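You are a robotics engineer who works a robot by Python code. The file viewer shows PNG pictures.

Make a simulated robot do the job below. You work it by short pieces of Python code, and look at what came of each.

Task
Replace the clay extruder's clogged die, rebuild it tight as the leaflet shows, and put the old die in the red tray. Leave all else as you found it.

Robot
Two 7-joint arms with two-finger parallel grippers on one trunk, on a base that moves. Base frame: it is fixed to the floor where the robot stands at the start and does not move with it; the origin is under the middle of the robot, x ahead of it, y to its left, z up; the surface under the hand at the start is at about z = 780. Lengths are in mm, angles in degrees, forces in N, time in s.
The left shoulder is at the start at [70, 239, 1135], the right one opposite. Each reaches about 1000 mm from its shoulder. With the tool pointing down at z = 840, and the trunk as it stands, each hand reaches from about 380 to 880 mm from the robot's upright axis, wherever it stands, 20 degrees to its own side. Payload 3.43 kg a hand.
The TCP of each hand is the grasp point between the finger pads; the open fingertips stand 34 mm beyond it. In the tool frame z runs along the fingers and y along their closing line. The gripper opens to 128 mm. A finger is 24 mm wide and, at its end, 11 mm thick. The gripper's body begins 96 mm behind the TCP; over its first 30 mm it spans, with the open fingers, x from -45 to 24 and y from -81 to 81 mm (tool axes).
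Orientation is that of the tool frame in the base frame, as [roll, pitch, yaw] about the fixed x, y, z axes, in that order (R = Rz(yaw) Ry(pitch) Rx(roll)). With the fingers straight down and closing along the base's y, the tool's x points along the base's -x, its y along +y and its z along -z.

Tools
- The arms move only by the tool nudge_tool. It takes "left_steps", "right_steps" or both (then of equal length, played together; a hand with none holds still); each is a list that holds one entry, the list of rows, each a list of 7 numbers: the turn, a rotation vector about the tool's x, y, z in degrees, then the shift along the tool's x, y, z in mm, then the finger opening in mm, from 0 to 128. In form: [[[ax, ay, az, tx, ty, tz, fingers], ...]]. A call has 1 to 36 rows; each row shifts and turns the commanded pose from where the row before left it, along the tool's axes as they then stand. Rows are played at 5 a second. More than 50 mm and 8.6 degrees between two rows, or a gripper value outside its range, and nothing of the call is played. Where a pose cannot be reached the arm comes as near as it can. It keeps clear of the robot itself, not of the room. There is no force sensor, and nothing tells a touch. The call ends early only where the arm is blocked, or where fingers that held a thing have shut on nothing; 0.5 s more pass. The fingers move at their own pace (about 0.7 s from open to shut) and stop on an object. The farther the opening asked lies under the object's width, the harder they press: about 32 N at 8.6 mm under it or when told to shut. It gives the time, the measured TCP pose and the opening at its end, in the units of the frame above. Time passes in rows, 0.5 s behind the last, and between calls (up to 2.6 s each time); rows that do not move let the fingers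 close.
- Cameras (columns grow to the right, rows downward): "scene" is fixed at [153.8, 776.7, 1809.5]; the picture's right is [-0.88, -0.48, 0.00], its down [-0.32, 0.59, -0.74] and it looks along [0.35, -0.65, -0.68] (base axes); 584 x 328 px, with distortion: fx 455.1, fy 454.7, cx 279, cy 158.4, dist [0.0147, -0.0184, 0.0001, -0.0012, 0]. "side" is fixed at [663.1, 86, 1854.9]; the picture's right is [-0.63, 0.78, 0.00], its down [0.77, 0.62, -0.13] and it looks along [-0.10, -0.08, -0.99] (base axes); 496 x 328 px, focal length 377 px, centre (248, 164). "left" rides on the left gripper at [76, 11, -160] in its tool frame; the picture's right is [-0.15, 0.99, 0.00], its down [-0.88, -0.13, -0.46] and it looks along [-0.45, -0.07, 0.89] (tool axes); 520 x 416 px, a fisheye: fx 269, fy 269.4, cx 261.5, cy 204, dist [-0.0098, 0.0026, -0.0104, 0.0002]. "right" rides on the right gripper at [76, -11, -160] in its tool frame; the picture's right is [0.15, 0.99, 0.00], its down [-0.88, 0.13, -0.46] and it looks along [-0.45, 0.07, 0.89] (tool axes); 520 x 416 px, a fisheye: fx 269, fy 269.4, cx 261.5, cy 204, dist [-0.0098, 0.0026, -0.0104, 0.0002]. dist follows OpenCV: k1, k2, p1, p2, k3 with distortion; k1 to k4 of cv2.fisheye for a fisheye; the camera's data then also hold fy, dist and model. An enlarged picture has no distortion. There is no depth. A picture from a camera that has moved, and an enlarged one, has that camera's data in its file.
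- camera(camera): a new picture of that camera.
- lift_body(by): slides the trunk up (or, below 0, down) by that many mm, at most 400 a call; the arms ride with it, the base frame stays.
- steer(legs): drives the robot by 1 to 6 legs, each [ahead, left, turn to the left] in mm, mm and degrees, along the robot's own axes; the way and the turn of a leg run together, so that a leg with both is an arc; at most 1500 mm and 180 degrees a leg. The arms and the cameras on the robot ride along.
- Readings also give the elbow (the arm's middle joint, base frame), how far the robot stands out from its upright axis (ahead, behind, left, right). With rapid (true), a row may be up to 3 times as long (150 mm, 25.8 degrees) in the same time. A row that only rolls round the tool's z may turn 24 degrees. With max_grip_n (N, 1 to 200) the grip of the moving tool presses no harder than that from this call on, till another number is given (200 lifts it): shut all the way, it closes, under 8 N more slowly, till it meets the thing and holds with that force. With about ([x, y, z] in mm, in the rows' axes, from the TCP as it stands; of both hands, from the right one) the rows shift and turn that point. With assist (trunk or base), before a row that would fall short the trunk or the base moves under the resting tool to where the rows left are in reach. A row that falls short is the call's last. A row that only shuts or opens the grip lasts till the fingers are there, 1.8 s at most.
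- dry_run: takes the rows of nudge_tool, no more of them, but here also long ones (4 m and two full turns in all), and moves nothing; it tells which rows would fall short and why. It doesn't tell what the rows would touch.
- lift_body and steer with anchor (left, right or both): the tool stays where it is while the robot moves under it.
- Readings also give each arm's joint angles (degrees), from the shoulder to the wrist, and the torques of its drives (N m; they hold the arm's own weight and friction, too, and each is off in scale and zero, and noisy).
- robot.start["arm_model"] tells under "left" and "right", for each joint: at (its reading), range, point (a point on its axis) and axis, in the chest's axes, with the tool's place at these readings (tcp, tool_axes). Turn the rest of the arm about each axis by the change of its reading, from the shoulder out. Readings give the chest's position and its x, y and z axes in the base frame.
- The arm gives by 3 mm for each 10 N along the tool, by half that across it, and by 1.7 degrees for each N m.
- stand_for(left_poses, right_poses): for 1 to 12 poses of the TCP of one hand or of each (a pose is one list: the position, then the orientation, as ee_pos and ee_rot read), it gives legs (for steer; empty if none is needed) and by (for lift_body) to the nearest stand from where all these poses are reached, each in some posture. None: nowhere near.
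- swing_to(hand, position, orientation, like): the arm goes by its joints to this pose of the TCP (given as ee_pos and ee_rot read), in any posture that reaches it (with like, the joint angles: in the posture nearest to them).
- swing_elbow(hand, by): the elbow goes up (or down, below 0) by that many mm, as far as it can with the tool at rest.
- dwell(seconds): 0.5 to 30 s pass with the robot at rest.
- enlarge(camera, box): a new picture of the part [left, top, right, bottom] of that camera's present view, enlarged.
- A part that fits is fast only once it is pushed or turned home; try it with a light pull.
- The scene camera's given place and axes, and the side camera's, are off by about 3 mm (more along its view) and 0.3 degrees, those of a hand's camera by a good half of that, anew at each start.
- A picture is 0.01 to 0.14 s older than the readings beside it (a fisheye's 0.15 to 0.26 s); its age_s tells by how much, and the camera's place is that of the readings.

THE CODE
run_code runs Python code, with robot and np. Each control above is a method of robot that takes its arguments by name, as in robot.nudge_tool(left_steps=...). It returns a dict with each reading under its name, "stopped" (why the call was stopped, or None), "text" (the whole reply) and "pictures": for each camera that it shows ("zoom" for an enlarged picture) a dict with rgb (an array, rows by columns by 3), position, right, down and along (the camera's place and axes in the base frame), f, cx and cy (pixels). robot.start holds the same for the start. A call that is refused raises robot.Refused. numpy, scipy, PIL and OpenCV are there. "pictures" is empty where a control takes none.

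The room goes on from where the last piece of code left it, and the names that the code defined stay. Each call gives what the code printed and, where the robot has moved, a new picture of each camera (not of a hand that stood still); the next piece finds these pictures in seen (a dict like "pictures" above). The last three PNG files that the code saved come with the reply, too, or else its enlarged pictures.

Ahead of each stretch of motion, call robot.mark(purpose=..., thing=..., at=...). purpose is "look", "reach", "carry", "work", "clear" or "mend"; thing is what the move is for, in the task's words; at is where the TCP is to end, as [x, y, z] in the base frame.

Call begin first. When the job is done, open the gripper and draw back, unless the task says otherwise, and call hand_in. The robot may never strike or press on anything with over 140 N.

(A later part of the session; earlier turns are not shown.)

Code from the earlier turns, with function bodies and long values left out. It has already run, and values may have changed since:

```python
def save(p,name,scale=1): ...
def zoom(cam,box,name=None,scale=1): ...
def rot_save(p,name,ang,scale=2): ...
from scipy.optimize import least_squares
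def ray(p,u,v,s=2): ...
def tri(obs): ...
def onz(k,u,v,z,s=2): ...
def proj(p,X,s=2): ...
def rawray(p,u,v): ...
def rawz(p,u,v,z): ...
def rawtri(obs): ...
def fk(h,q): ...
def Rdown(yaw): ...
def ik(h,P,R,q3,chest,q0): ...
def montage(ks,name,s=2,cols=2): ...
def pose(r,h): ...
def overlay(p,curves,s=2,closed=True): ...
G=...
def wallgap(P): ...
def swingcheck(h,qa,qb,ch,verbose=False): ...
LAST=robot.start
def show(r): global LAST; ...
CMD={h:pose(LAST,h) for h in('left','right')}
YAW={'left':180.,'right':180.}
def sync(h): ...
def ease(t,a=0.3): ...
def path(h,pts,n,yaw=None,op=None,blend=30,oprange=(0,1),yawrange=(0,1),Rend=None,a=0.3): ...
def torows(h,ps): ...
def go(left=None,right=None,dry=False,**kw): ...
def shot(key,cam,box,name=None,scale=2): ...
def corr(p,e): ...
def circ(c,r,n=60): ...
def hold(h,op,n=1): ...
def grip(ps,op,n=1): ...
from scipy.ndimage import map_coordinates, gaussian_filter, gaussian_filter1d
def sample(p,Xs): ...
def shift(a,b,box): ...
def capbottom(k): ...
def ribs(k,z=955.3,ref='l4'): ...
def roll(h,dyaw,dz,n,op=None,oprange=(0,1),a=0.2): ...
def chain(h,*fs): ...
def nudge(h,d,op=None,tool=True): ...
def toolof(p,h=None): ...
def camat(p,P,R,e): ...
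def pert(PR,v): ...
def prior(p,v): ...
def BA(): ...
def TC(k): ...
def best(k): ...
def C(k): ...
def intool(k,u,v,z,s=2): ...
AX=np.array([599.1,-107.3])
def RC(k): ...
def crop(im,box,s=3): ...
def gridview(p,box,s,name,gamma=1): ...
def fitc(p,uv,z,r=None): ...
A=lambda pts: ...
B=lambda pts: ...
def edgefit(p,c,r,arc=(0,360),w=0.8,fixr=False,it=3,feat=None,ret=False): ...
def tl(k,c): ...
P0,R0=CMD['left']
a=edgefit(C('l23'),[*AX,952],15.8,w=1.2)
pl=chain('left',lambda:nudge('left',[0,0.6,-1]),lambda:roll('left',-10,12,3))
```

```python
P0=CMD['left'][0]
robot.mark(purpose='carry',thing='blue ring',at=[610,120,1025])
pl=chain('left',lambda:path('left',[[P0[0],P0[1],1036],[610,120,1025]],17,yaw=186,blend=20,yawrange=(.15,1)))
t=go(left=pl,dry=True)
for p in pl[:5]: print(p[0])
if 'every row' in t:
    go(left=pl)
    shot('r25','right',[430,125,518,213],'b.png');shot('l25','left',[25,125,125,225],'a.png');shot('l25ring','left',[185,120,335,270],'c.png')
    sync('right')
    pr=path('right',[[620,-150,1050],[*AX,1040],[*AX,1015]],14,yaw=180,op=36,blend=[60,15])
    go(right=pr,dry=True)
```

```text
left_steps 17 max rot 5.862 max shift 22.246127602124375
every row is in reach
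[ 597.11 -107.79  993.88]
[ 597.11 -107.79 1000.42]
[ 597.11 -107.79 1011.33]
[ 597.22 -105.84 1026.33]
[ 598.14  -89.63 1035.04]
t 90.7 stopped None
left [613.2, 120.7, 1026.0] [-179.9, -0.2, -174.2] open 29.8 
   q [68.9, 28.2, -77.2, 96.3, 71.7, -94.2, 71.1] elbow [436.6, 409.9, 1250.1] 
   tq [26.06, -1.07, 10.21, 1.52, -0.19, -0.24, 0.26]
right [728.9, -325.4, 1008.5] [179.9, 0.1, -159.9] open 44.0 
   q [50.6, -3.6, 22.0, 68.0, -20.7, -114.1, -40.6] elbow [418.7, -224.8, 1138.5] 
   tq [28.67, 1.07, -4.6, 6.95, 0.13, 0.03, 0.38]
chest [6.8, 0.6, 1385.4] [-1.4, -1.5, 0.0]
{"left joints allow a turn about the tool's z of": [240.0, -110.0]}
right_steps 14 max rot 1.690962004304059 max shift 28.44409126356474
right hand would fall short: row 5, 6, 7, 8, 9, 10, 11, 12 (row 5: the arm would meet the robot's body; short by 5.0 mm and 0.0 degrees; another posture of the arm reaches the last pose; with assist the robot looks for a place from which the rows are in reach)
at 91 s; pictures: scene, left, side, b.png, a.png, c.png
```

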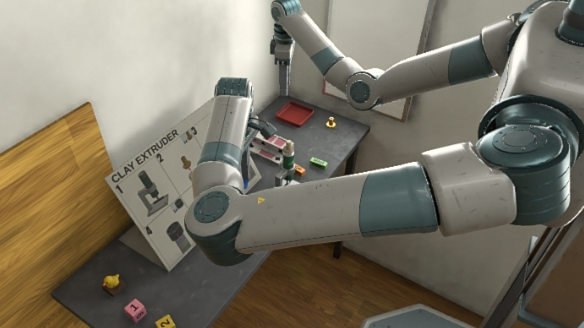

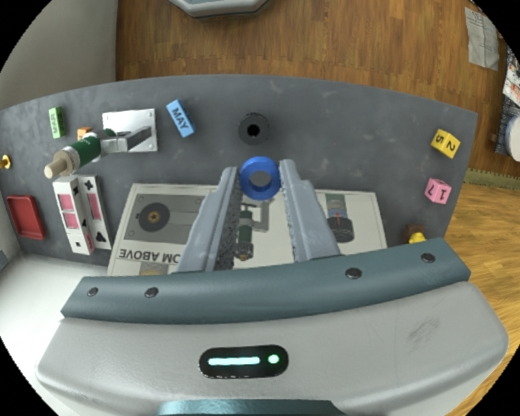

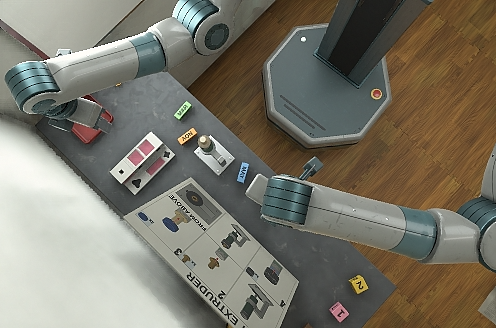

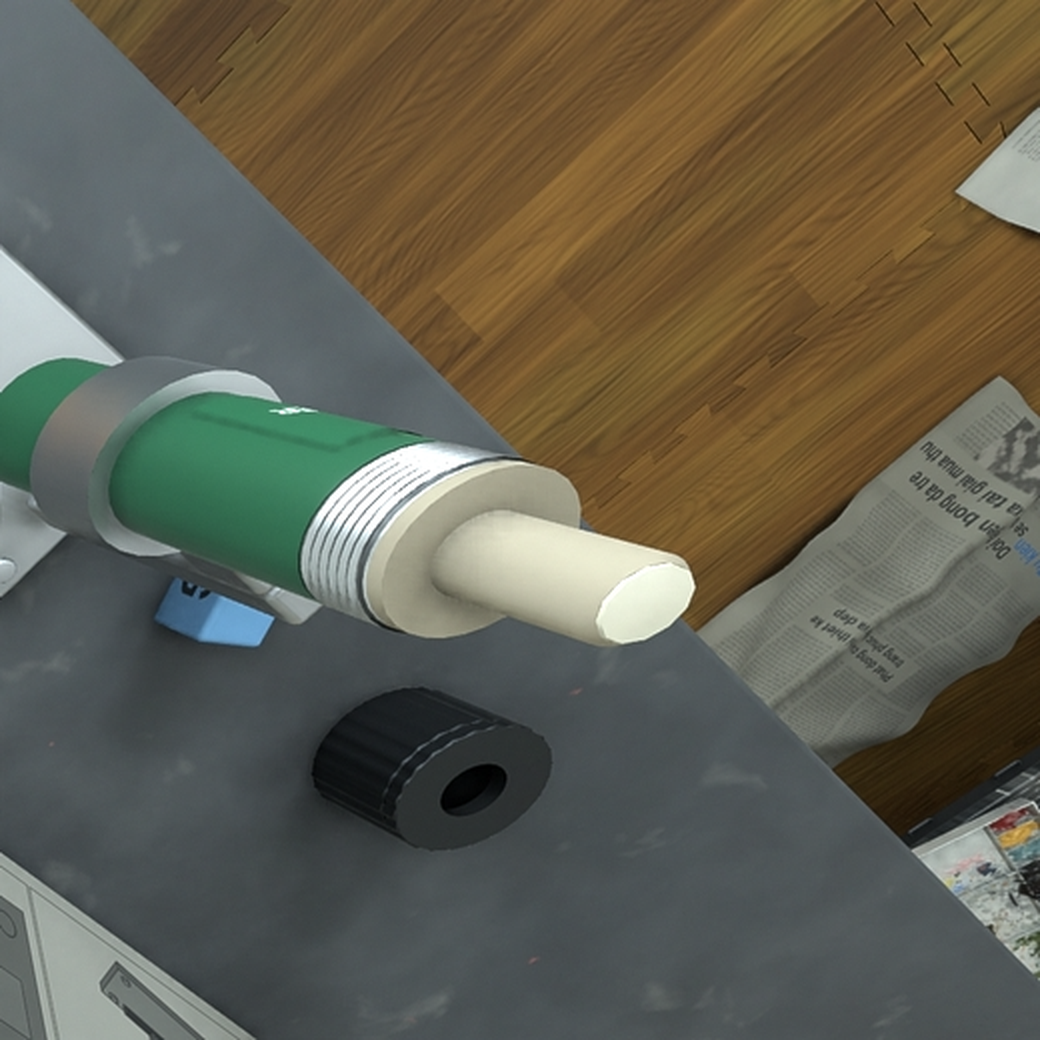

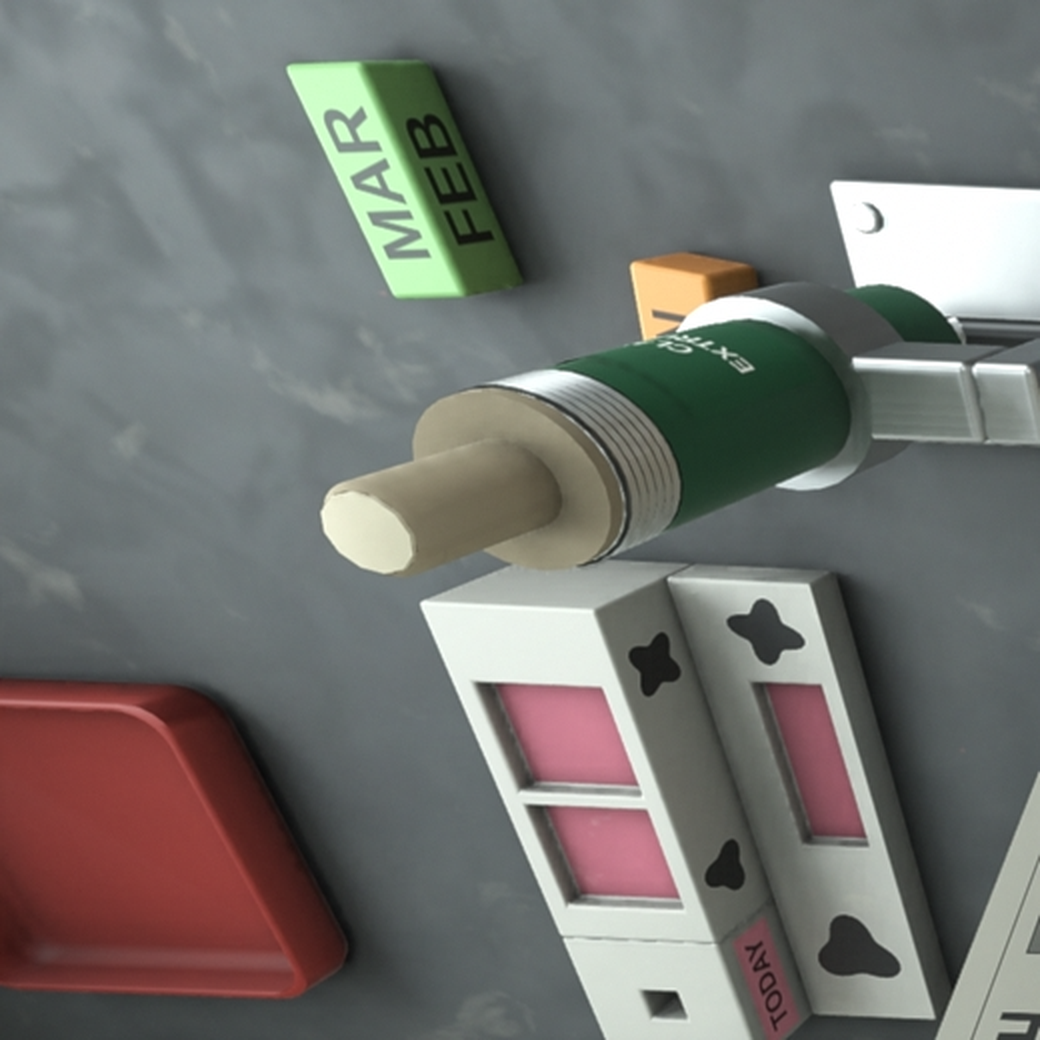

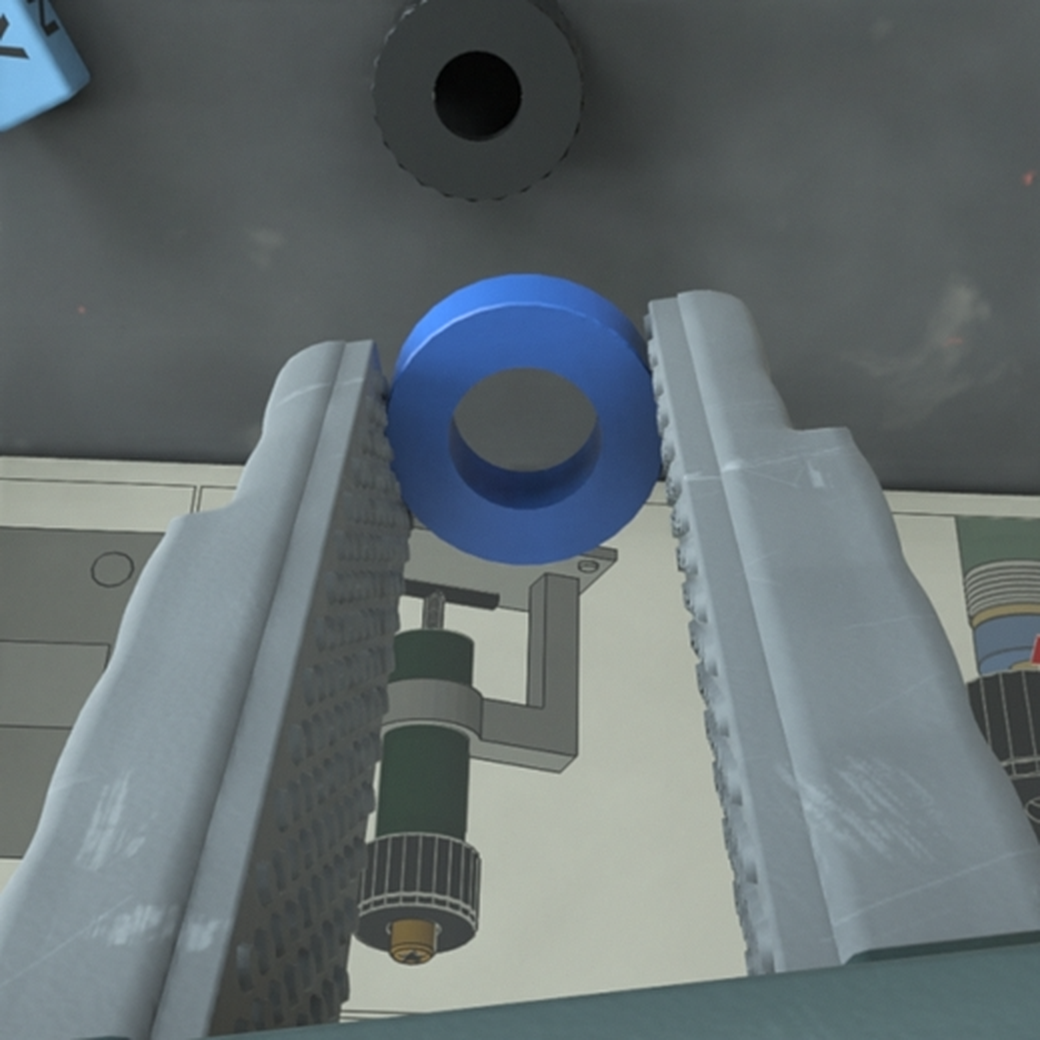

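```python
ch=np.array(LAST['chest position']);qa=np.array(LAST['right_joint angles'])
for q3 in(-55,-65):
    qb,e,c=ik('right',np.array([*AX,1025]),Rdown(180),q3,ch,np.array([60,20,-60,90,55,-105,0]));print(qb,e,c)
    swingcheck('right',qa,qb,ch,True)
```

```text
[  53.33   21.26  -55.     97.4    56.84 -110.75   59.26] [ 411.51 -369.28 1158.49] 3.4281134664159788e-25
[ 727.23 -325.84 1015.98] [141.05  95.88 306.4  981.75  -0.46]
[ 741.74 -320.85 1037.81] [ 147.74   91.38  297.48 1000.46   -4.46]
[ 753.84 -312.55 1058.2 ] [ 157.21   88.92  288.6  1018.71   -7.98]
[ 763.32 -301.18 1076.6 ] [ 169.29   88.42  279.76 1035.86  -11.06]
[ 770.   -287.05 1092.49] [ 183.59   89.79  270.93 1051.24  -13.69]
[ 773.71 -270.59 1105.39] [ 199.68   90.47  262.1  1064.25  -15.81]
[ 774.33 -252.31 1114.93] [ 216.72   91.82  253.25 1074.37  -17.38]
[ 771.73 -232.79 1120.82] [ 234.43   96.45  244.36 1081.18  -18.38]
[ 765.82 -212.67 1122.9 ] [ 252.4   104.5   235.42 1084.39  -18.78]
[ 756.56 -192.63 1121.13] [ 270.13  116.09  226.41 1083.83  -18.56]
[ 743.89 -173.35 1115.58] [ 287.14  131.31  217.32 1079.5   -17.72]
[ 727.82 -155.49 1106.51] [ 302.94  150.24  208.14 1069.48  -16.25]
[ 708.38 -139.71 1094.27] [ 317.09  170.54  198.85 1056.53  -14.16]
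[ 685.66 -126.56 1079.35] [ 329.2   190.53  189.44 1041.38  -11.46]
[ 659.75 -116.54 1062.36] [ 338.94  212.98  179.9  1024.82   -8.18]
[ 630.83 -110.04 1043.98] [ 346.08  237.85  170.24 1007.7    -4.33]
[ 599.1 -107.3 1025. ] [350.51 265.07 160.44 991.    -0.  ]
[  59.62   24.61  -65.     97.4    63.79 -103.5    63.58] [ 425.75 -390.35 1196.43] 3.0750154364059406e-19
[ 727.23 -325.84 1015.98] [141.05  95.88 306.4  981.75  -0.46]
[ 746.82 -320.87 1043.74] [ 148.61   87.9   296.39 1005.43   -5.48]
[ 763.19 -311.75 1069.9 ] [ 159.53   82.78  286.44 1028.8    -9.92]
[ 776.1  -298.81 1093.61] [ 173.53   80.31  276.52 1050.88  -13.82]
[ 785.39 -282.5  1114.1 ] [ 190.07   74.72  266.61 1070.7   -17.13]
[ 790.9  -263.44 1130.65] [ 208.6    70.76  256.68 1087.36  -19.8 ]
[ 792.54 -242.36 1142.72] [ 228.1    70.72  246.71 1100.12  -21.76]
[ 790.26 -220.11 1149.9 ] [ 247.87   74.71  236.67 1108.41  -22.99]
[ 784.03 -197.58 1151.97] [ 267.52   82.8   226.55 1111.84  -23.45]
[ 773.85 -175.73 1148.93] [ 286.38   95.09  216.32 1110.28  -23.12]
[ 759.77 -155.46 1140.96] [ 303.81  111.62  205.97 1103.82  -22.01]
[ 741.85 -137.64 1128.48] [ 319.19  132.45  195.47 1092.11  -20.11]
[ 720.19 -123.06 1112.1 ] [ 331.98  157.58  184.82 1074.56  -17.45]
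[ 694.9  -112.35 1092.58] [ 341.72  183.86  174.   1054.44  -14.06]
[ 666.14 -105.99 1070.87] [ 348.13  208.1   163.01 1032.92   -9.99]
[ 634.13 -104.28 1047.97] [ 351.04  235.19  151.85 1011.32   -5.27]
[ 599.1 -107.3 1025. ] [350.51 265.07 140.51 991.    -0.  ]
at 91 s; pictures: none, as the robot has not moved
```

```python
qb,e,c=ik('right',np.array([*AX,1025]),Rdown(180),-58,ch,np.array([60,20,-60,90,55,-105,0]))
robot.mark(purpose='reach',thing='old die',at=[*AX,980])
show(robot.swing_to(hand='right',position=[*map(float,AX),1025.],orientation=[180,0,180],like=[float(x) for x in qb]))
sync('right');YAW['right']=180.
shot('r26','right',[195,100,330,235],'a.png');shot('l26','left',[10,125,110,225],'b.png')
```

```text
t 94.1 stopped None
left [613.2, 120.7, 1026.1] [-179.9, -0.2, -174.2] open 29.8 
   q [68.9, 28.2, -77.2, 96.2, 71.7, -94.1, 71.1] elbow [436.6, 409.9, 1250.1] 
   tq [25.86, -0.92, 10.85, 1.81, -0.14, -0.13, 0.18]
right [598.6, -107.2, 1026.2] [179.9, 0.0, -180.0] open 44.0 
   q [56.4, 23.2, -59.3, 98.8, 60.4, -108.0, 62.3] elbow [416.2, -382.8, 1172.9] 
   tq [24.8, 1.71, 12.14, 3.88, 0.24, 0.12, 0.36]
chest [6.4, 0.5, 1385.3] [-1.4, -1.5, 0.0]
at 94 s; pictures: scene, right, side, a.png, b.png
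```

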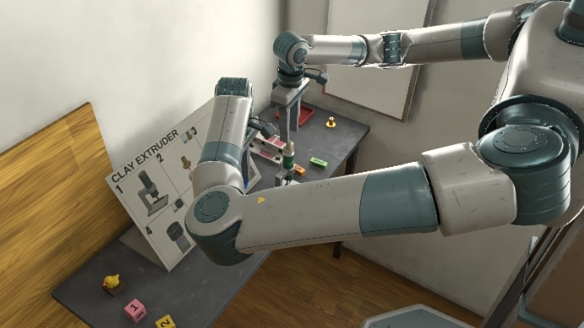

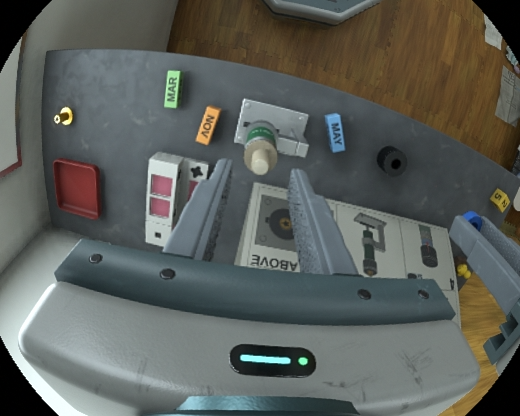

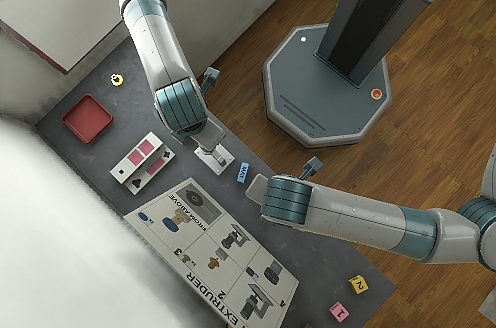

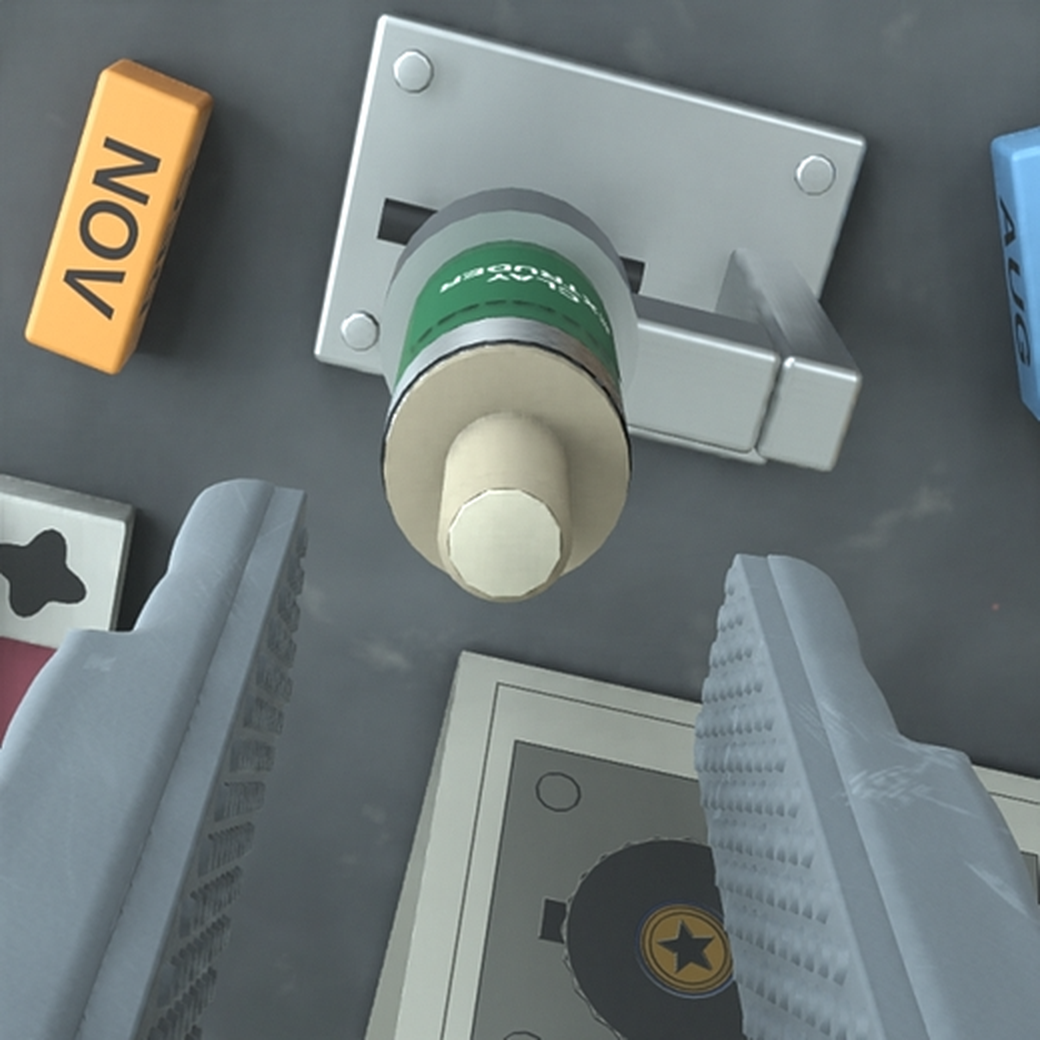

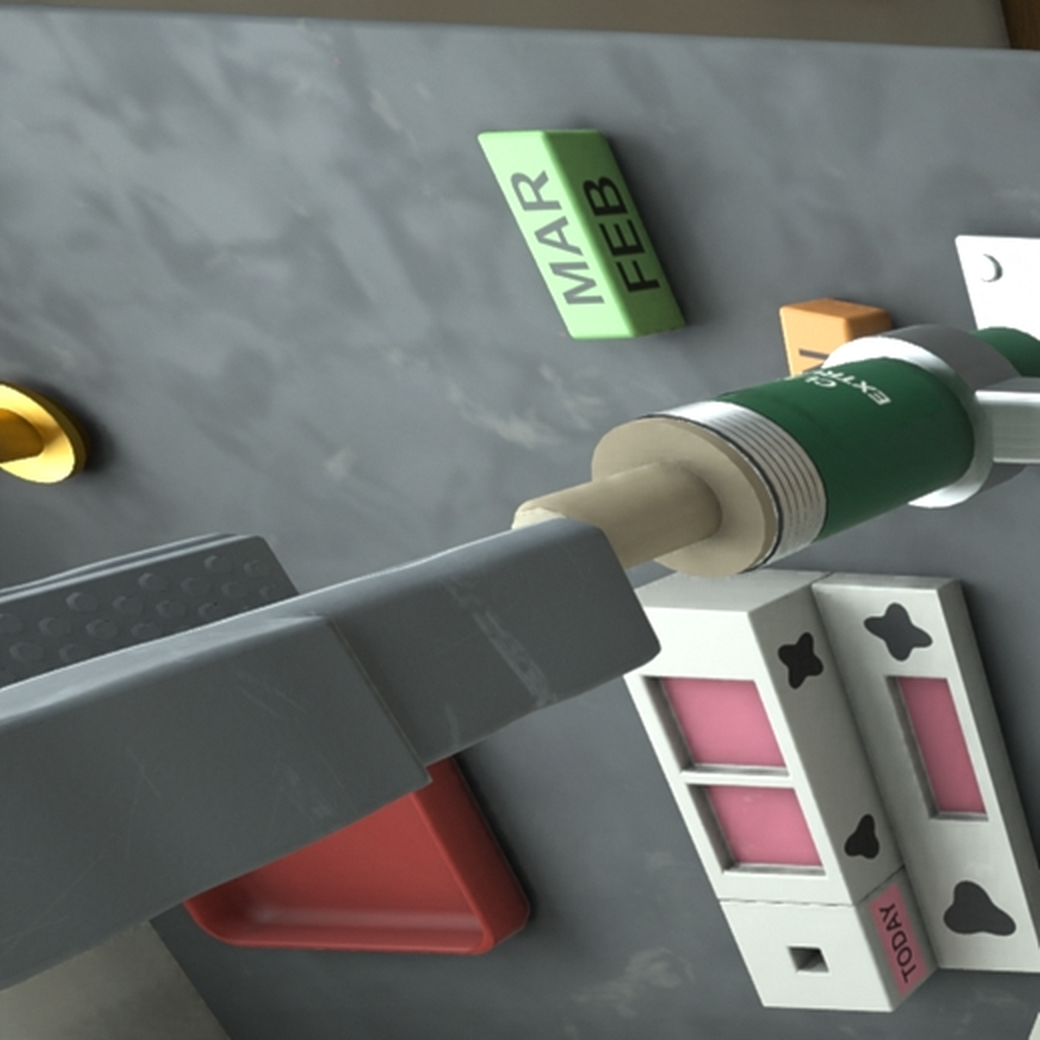

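```python
print(intool('r26',504,543,968.3),onz(C('r26'),504,543,968.3))
robot.mark(purpose='reach',thing='old die',at=[*AX,980])
pr=path('right',[[*AX,980]],9,yaw=126,op=30,yawrange=(0,.9))
t=go(right=pr,dry=True)
if 'every row' in t:
    go(right=pr)
    shot('r27','right',[195,120,330,255],'a.png');shot('l27','left',[10,125,110,225],'b.png')
```

```text
[ 1.44 -0.71 56.74] [ 597.46 -108.21  968.3 ]
right_steps 9 max rot 7.8431162091352435 max shift 7.333773267561522
every row is in reach
t 96.7 stopped None
left [613.2, 120.7, 1026.0] [-179.9, -0.2, -174.2] open 29.8 
   q [68.9, 28.2, -77.2, 96.2, 71.7, -94.1, 71.1] elbow [436.6, 409.9, 1250.1] 
   tq [27.07, 0.11, 10.91, 1.53, -0.17, -0.12, 0.12]
right [598.8, -107.8, 978.9] [-179.7, -0.2, 125.9] open 29.1 
   q [56.3, 24.3, -65.6, 95.7, 60.1, -100.8, 116.0] elbow [413.2, -389.0, 1171.9] 
   tq [25.81, 1.32, 11.84, 3.98, 0.24, -0.04, 0.31]
chest [6.5, 0.6, 1385.3] [-1.4, -1.5, 0.0]
{"right joints allow a turn about the tool's z of": [70.0, -290.0]}
at 97 s; pictures: scene, right, side, a.png, b.png
```

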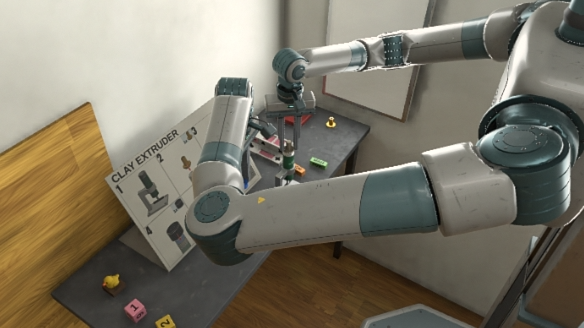

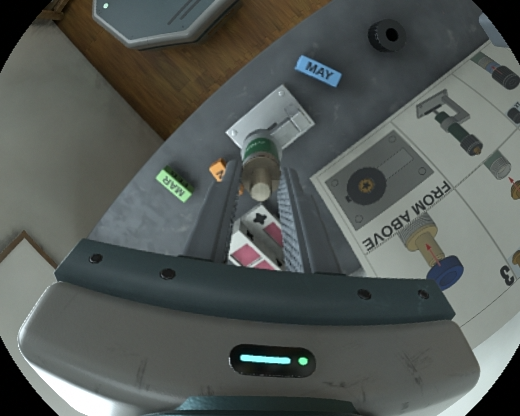

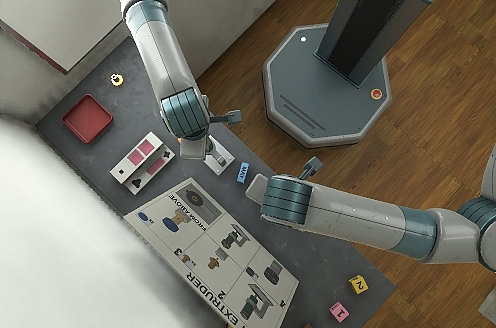

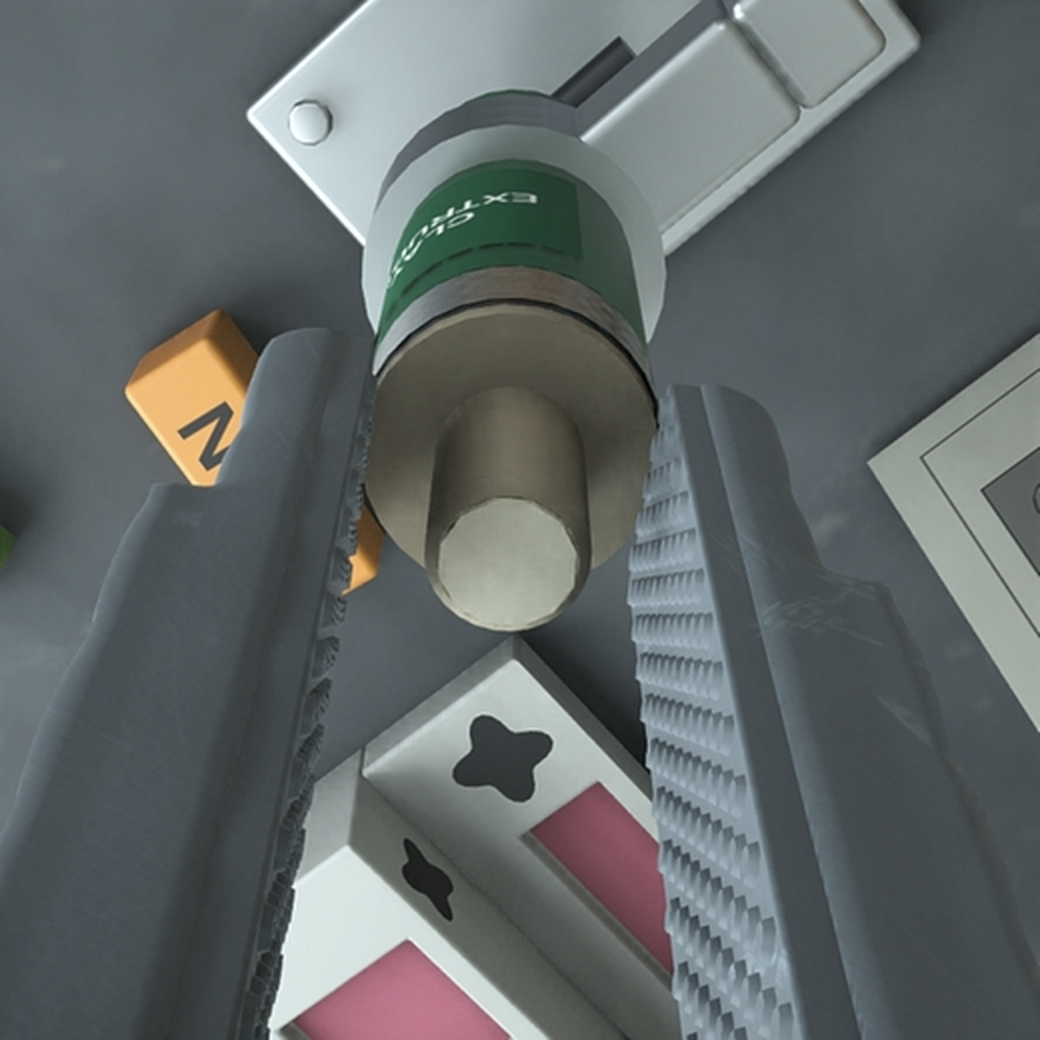

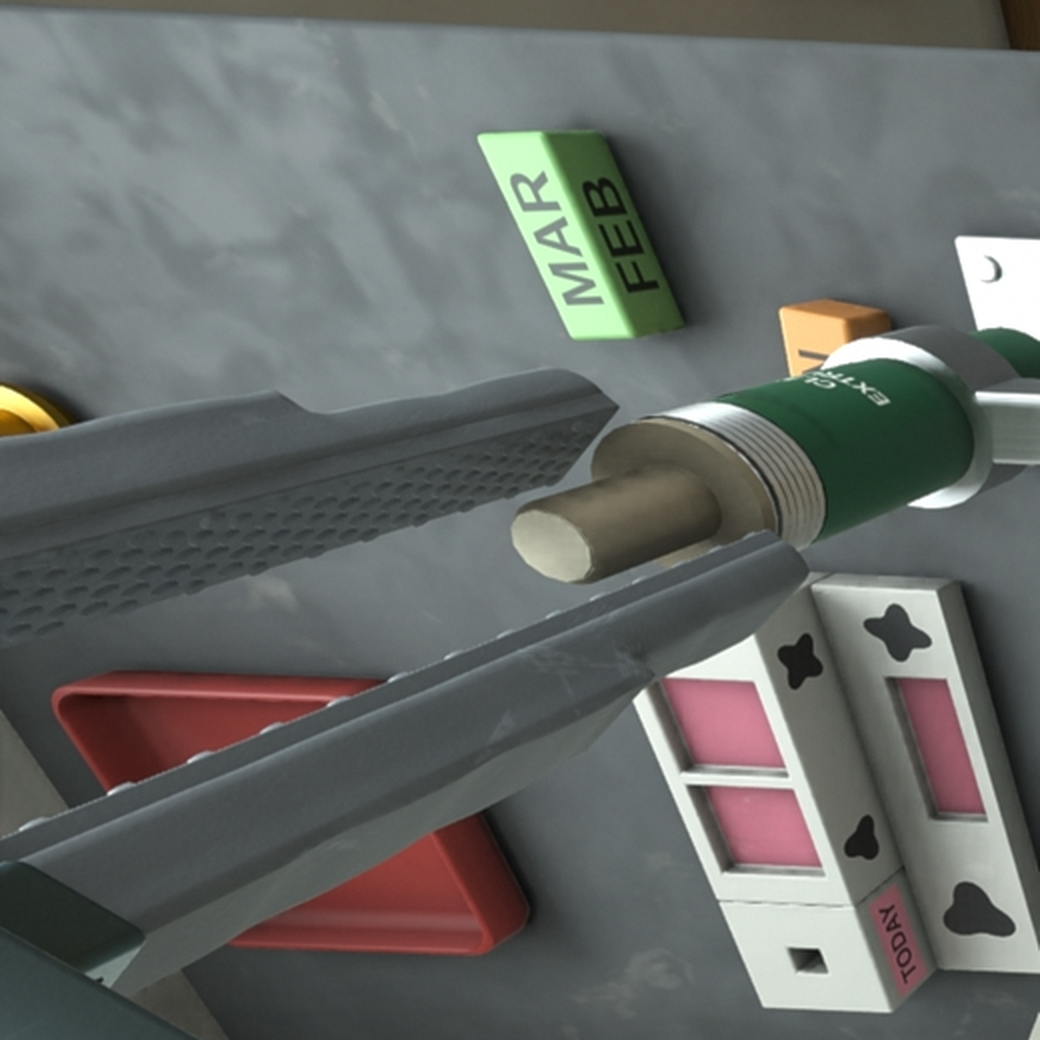

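```python
d=intool('r27',508,562,968.3);a=edgefit(C('r27'),[*AX,941],15.8,w=1.0,arc=(-60,60));print(d,a,tl('r27',a[0]))
if abs(d[1])<2 and abs(d[0])<3:
    robot.mark(purpose='reach',thing='old die',at=[*AX,980])
    go(right=chain('right',lambda:nudge('right',[0,d[1],0],22),lambda:hold('right',0)),max_grip_n=25)
    DIECMD=CMD['right'][0].copy()
    shot('r28','right',[195,120,330,255]);shot('l28','left',[10,125,110,225])
    robot.mark(purpose='carry',thing='old die',at=[730,-435,826])
    go(right=roll('right',0,14,4))
    shot('r29','right',[195,120,330,255]);shot('l29','left',[10,125,110,225])
    montage(['r28','l28','r29','l29'],'a.png',1.5)
    shot('sc29','scene',[240,130,337,185],'b.png')
```

```text
[-0.49  0.36 11.08] (array([ 598.92, -106.66,  941.  ]), 16.2, 0.03) [ 0.95  0.28 38.39]
t 98.0 stopped None
left [613.2, 120.7, 1025.9] [-179.9, -0.2, -174.2] open 29.8 
   q [68.9, 28.2, -77.2, 96.2, 71.7, -94.1, 71.1] elbow [436.6, 409.9, 1250.1] 
   tq [27.04, -0.14, 10.67, 2.24, -0.15, -0.05, 0.18]
right [599.0, -108.1, 978.9] [179.9, -0.2, 125.9] open 14.8 
   q [56.2, 24.4, -65.5, 96.0, 60.0, -100.5, 116.0] elbow [411.6, -389.6, 1170.9] 
   tq [25.37, 2.41, 12.13, 3.96, 0.18, 0.15, 0.29]
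chest [6.4, 0.6, 1385.3] [-1.4, -1.5, 0.0]
{"right joints allow a turn about the tool's z of": [70.0, -290.0]}
t 99.1 stopped None
left [613.2, 120.6, 1026.0] [-179.9, -0.2, -174.2] open 29.8 
   q [68.9, 28.2, -77.2, 96.2, 71.7, -94.1, 71.1] elbow [436.6, 409.9, 1250.1] 
   tq [27.08, -0.1, 10.87, 2.16, -0.07, -0.1, 0.06]
right [599.6, -106.6, 992.8] [179.9, -0.1, 125.9] open 14.8 
   q [57.0, 24.4, -64.9, 96.7, 60.8, -101.8, 116.5] elbow [415.0, -388.1, 1177.2] 
   tq [26.04, 0.99, 12.52, 4.43, 0.25, -0.05, 0.34]
chest [6.5, 0.5, 1385.3] [-1.4, -1.5, 0.0]
{"right joints allow a turn about the tool's z of": [60.0, -290.0]}
at 99 s; pictures: scene, right, side, a.png, b.png
```

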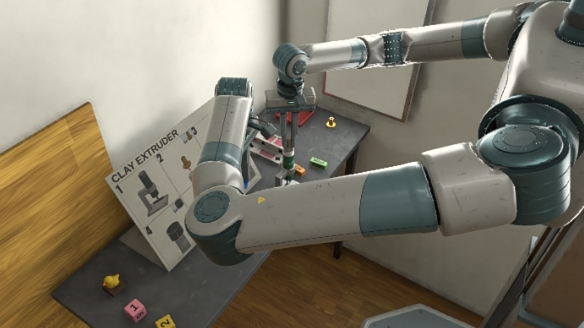

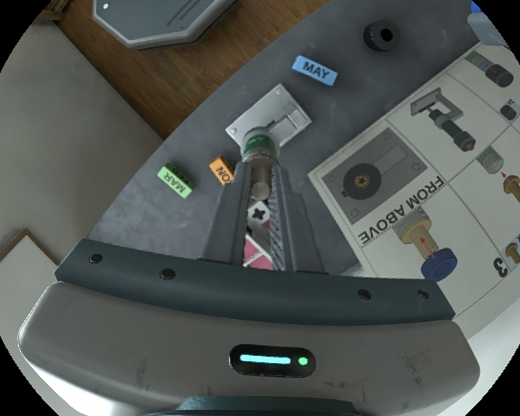

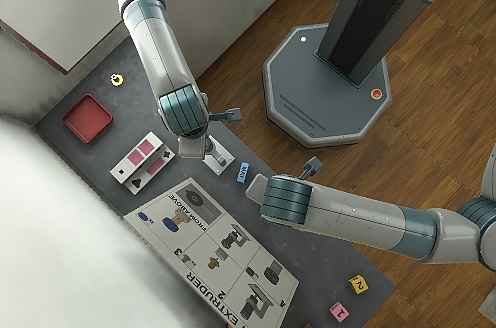

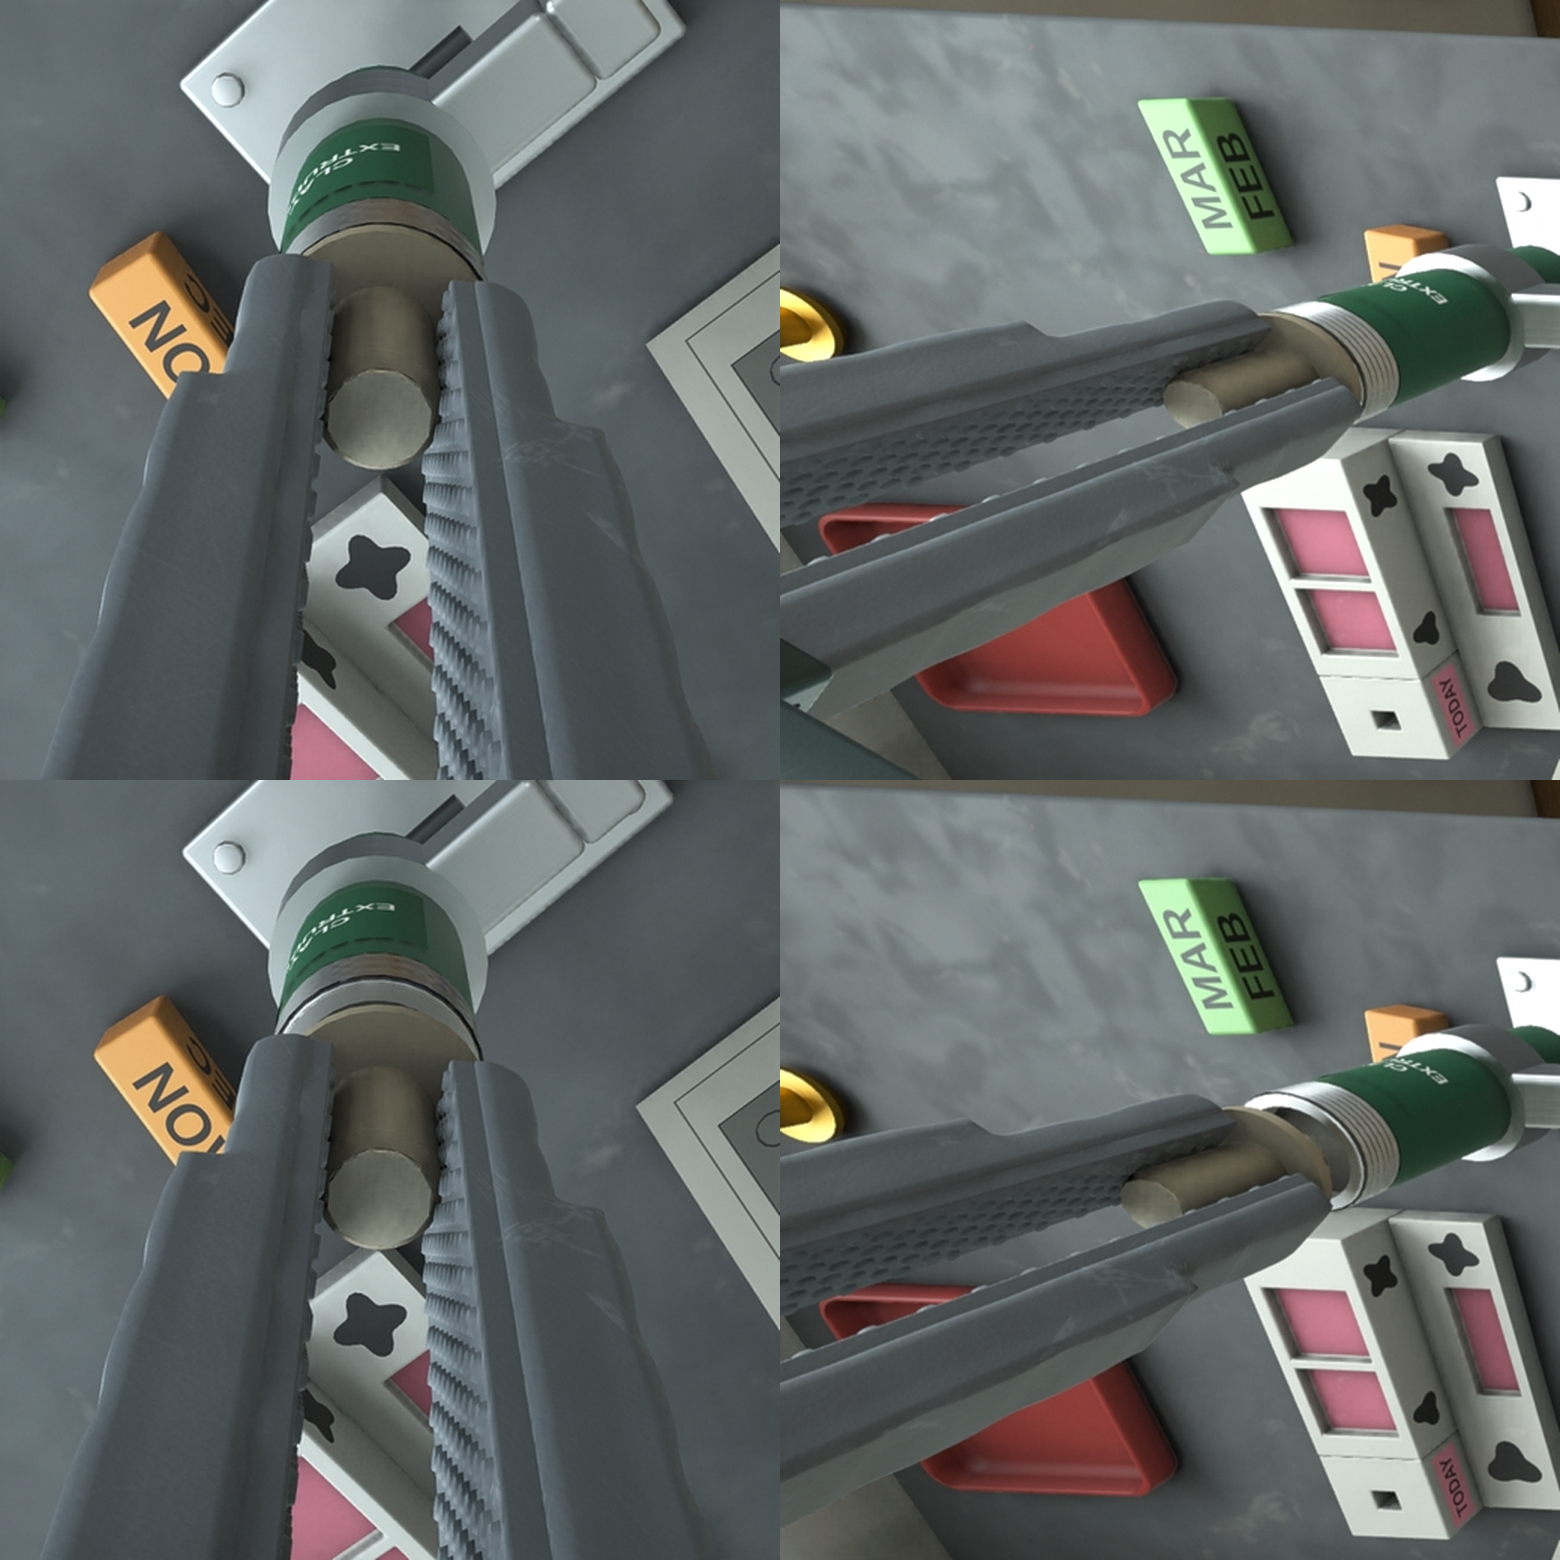

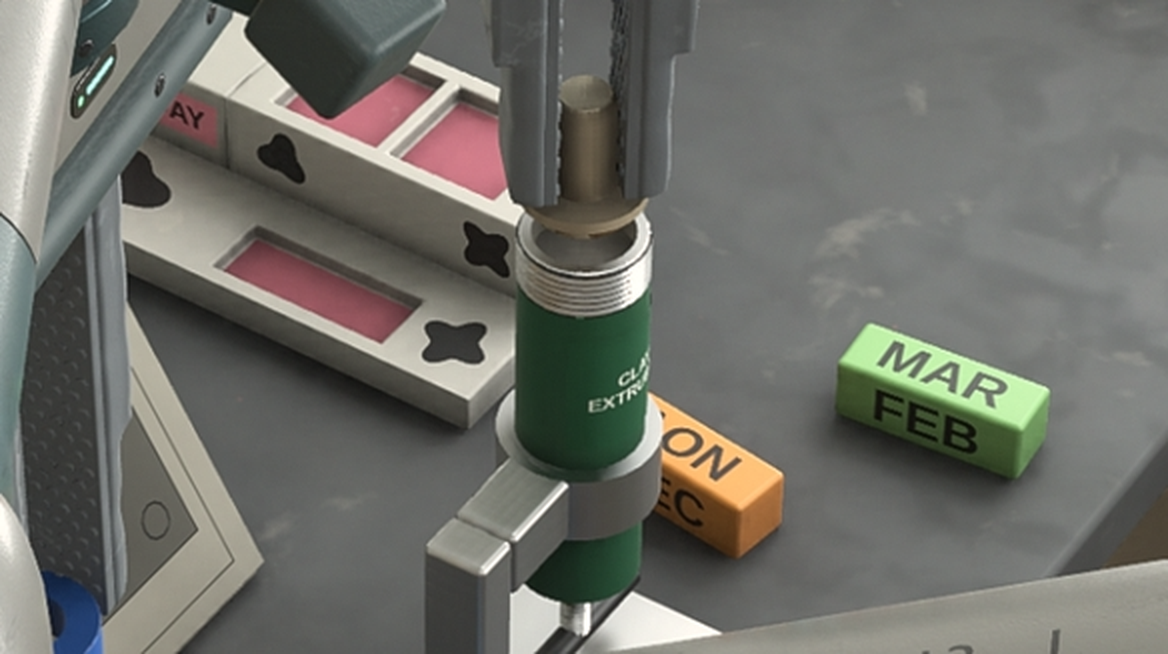

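```python
for k,uv in(('s_die',[(333,238),(535,436),(335,640),(124,442)]),('sc_die',[(585,243),(410,408),(133,292),(312,136)])):
    print(k,[onz(C(k),u,v,798)[:2].round() for u,v in uv])
print('rim',tri([(C('sc_die'),410,408),(C('s_die'),535,436)]),'frame',tri([(C('sc_die'),686,42),(C('s_die'),153,86)]),'stain',tri([(C('sc_die'),563,441),(C('s_die'),557,316)]))
print('speck',tri([(C('r26'),996,606),(C('l22'),351,645),(C('l25ring'),82,310),(RC('r22'),52,745)]))
ch=np.array(LAST['chest position']);qa=np.array(LAST['right_joint angles'])
print(fk('right',qa)[0]+ch)
for P in([735,-432,870],[730,-432,826],[606,-458,824],[606,-458,880]):
    qb,e,c=ik('right',np.array(P),Rdown(100),15,ch,np.array([50,20,15,40,0,-90,60]));print(P,qb,e,c)
qb,e,c=ik('right',np.array([732,-432,875]),Rdown(100),15,ch,np.array([50,20,15,40,0,-90,60]))
swingcheck('right',qa,qb,ch,True)
```

```text
s_die [array([ 693., -491.]), array([ 702., -388.]), array([ 800., -394.]), array([ 794., -499.])]
sc_die [array([ 690., -487.]), array([ 701., -386.]), array([ 802., -397.]), array([ 791., -496.])]
rim (array([ 701.89, -388.38,  796.15]), array([0.07, 0.07])) frame (array([ 690.29, -557.43,  831.11]), array([0.09, 0.09])) stain (array([ 664.62, -420.5 ,  775.45]), array([0.23, 0.23]))
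speck (array([663.88,  11.85, 778.06]), array([1.81, 0.48, 0.9 , 1.24]))
[ 597.77 -106.7   999.7 ]
[735, -432, 870] [ 50.42  11.24  15.    37.43  -4.66 -88.86  62.  ] [ 414.77 -330.76 1145.28] 2.2786688435168964e-26
[730, -432, 826] [ 51.66  11.91  15.    27.05  -4.72 -79.83  62.32] [ 419.03 -335.71 1153.49] 3.339161039508351e-19
[606, -458, 824] [  26.8    13.55   15.     70.75    4.88 -100.4    61.34] [ 287.69 -347.57 1031.28] 1.128190530254522e-22
[606, -458, 880] [  28.03   14.19   15.     78.05    5.2  -109.02   61.74] [ 294.68 -352.19 1037.11] 6.478679956830363e-24
[ 597.77 -106.7   999.7 ] [347.72 224.96 141.17 964.98  -0.24]
[ 637.62 -115.19 1014.01] [339.6  190.34 145.9  973.75  -4.74]
[ 674.21 -128.85 1027.52] [327.84 158.48 150.43 982.62  -8.43]
[ 707.04 -147.22 1039.32] [312.7  129.64 154.77 990.65 -11.54]
[ 735.71 -169.62 1048.61] [294.57  97.81 158.93 996.99 -14.06]
[ 759.92 -195.29 1054.7 ] [ 273.95   69.81  162.92 1000.94  -15.97]
[ 779.45 -223.33 1057.07] [ 251.41   46.67  166.75 1001.9   -17.24]
[ 794.18 -252.77 1055.34] [227.58  28.54 170.43 999.48 -17.9 ]
[ 804.07 -282.64 1049.31] [203.13  15.52 173.99 993.45 -17.94]
[ 809.18 -311.92 1038.98] [178.74   7.61 177.43 983.77 -17.38]
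[ 809.66 -339.68 1024.48] [154.75   4.74 180.77 970.57 -16.25]
[ 805.73 -365.   1006.11] [131.9    6.78 184.04 954.14 -14.59]
[ 797.68 -387.11  984.32] [111.13  13.51 187.25 934.9  -12.44]
[ 785.86 -405.33  959.65] [ 92.99  24.66 190.43 913.37  -9.85]
[ 770.67 -419.13  932.75] [ 77.9   38.93 193.6  890.13  -6.87]
[ 752.56 -428.1   904.29] [ 66.22  50.22 196.77 865.8   -3.54]
[ 732. -432.  875.] [ 58.21  64.11 199.97 841.    -0.  ]
at 99 s; pictures: none, as the robot has not moved
```

```python
P0=CMD['right'][0]
pr=path('right',[[735,-205,985],[755,-370,925],[735,-436,875],[735,-436,836]],18,yaw=100,blend=[60,50,20])
q=qa.copy()
for P,R,o,y in pr:
    q,e,c=ik('right',P+[0,0,7],R,-85,ch,q);print(P.round(),'elbow worst',e.round(),'j4',q[3].round(),round(c,1),np.round(wallgap(G@R.T+P)))
go(right=pr,dry=True)
```

```text
[ 602. -109.  994.] elbow worst [ 445. -408. 1260.] j4 96.0 0.0 [346. 219.]
[ 610. -115.  993.] elbow worst [ 445. -409. 1261.] j4 94.0 0.0 [342. 211.]
[ 624. -125.  992.] elbow worst [ 445. -411. 1264.] j4 91.0 0.0 [334. 196.]
[ 643. -138.  991.] elbow worst [ 446. -411. 1267.] j4 88.0 0.0 [323. 175.]
[ 667. -156.  989.] elbow worst [ 448. -410. 1271.] j4 82.0 0.0 [309. 149.]
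[ 696. -177.  987.] elbow worst [ 451. -406. 1275.] j4 76.0 0.0 [291. 118.]
[ 720. -204.  982.] elbow worst [ 452. -404. 1277.] j4 69.0 0.0 [268.  92.]
[ 736. -235.  974.] elbow worst [ 451. -407. 1276.] j4 64.0 0.0 [240.  73.]
[ 743. -269.  962.] elbow worst [ 446. -416. 1272.] j4 60.0 0.0 [208.  64.]
[ 747. -302.  950.] elbow worst [ 440. -424. 1268.] j4 57.0 0.0 [176.  57.]
[ 751. -336.  937.] elbow worst [ 437. -429. 1264.] j4 52.0 0.0 [145.  51.]
[ 751. -369.  922.] elbow worst [ 432. -433. 1259.] j4 48.0 0.0 [114.  48.]
[ 746. -399.  903.] elbow worst [ 427. -438. 1250.] j4 44.0 0.0 [85. 51.]
[ 739. -422.  885.] elbow worst [ 421. -442. 1242.] j4 41.0 0.0 [63. 56.]
[ 735. -435.  866.] elbow worst [ 421. -436. 1233.] j4 37.0 0.0 [52. 60.]
[ 735. -436.  849.] elbow worst [ 424. -423. 1224.] j4 33.0 0.0 [53. 60.]
[ 735. -436.  839.] elbow worst [ 426. -413. 1218.] j4 30.0 0.0 [54. 61.]
[ 735. -436.  836.] elbow worst [ 427. -409. 1216.] j4 29.0 0.0 [54. 61.]
right_steps 18 max rot 1.6993 max shift 36.24700219659552
every row is in reach
at 99 s; pictures: scene, side
```

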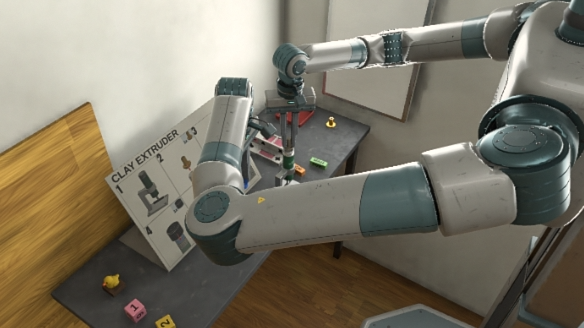

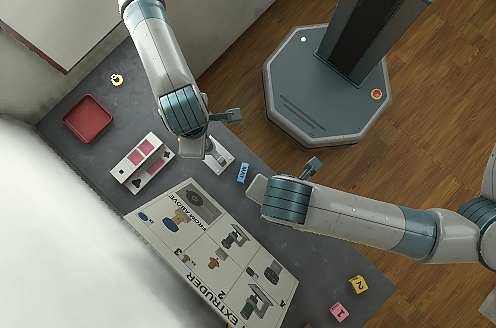

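```python
pr=path('right',[[735,-205,987],[756,-365,915],[738,-434,870],[738,-434,833]],18,yaw=98,blend=[60,50,20])
t=go(right=pr,dry=True)
if 'every row' in t:
    robot.mark(purpose='carry',thing='old die',at=[738,-434,826])
    go(right=pr)
    shot('r30','right',[150,70,370,290],'a.png');shot('sc30','scene',[265,85,362,140],'b.png');shot('l30','left',[10,125,110,225],'c.png');shot('s30','side',[165,122,248,177])
```

```text
right_steps 18 max rot 1.8301 max shift 36.00535849856241
every row is in reach
t 103.2 stopped None
left [613.7, 120.1, 1024.4] [-180.0, -0.2, -174.2] open 29.8 
   q [68.9, 28.2, -77.2, 96.3, 71.7, -94.2, 71.1] elbow [436.6, 409.9, 1250.1] 
   tq [26.45, 0.16, 10.15, 1.18, -0.02, -0.17, 0.03]
right [742.4, -435.6, 830.9] [179.7, 0.0, 98.0] open 14.8 
   q [58.8, 24.1, -57.2, 24.4, 61.3, -71.3, 78.7] elbow [421.0, -387.8, 1188.1] 
   tq [29.25, 4.59, 5.16, 3.13, 0.18, 0.02, 0.33]
chest [6.0, -1.1, 1384.3] [-1.4, -1.5, 0.0]
{"right joints allow a turn about the tool's z of": [90.0, -250.0]}
at 103 s; pictures: scene, right, side, a.png, b.png, c.png
```

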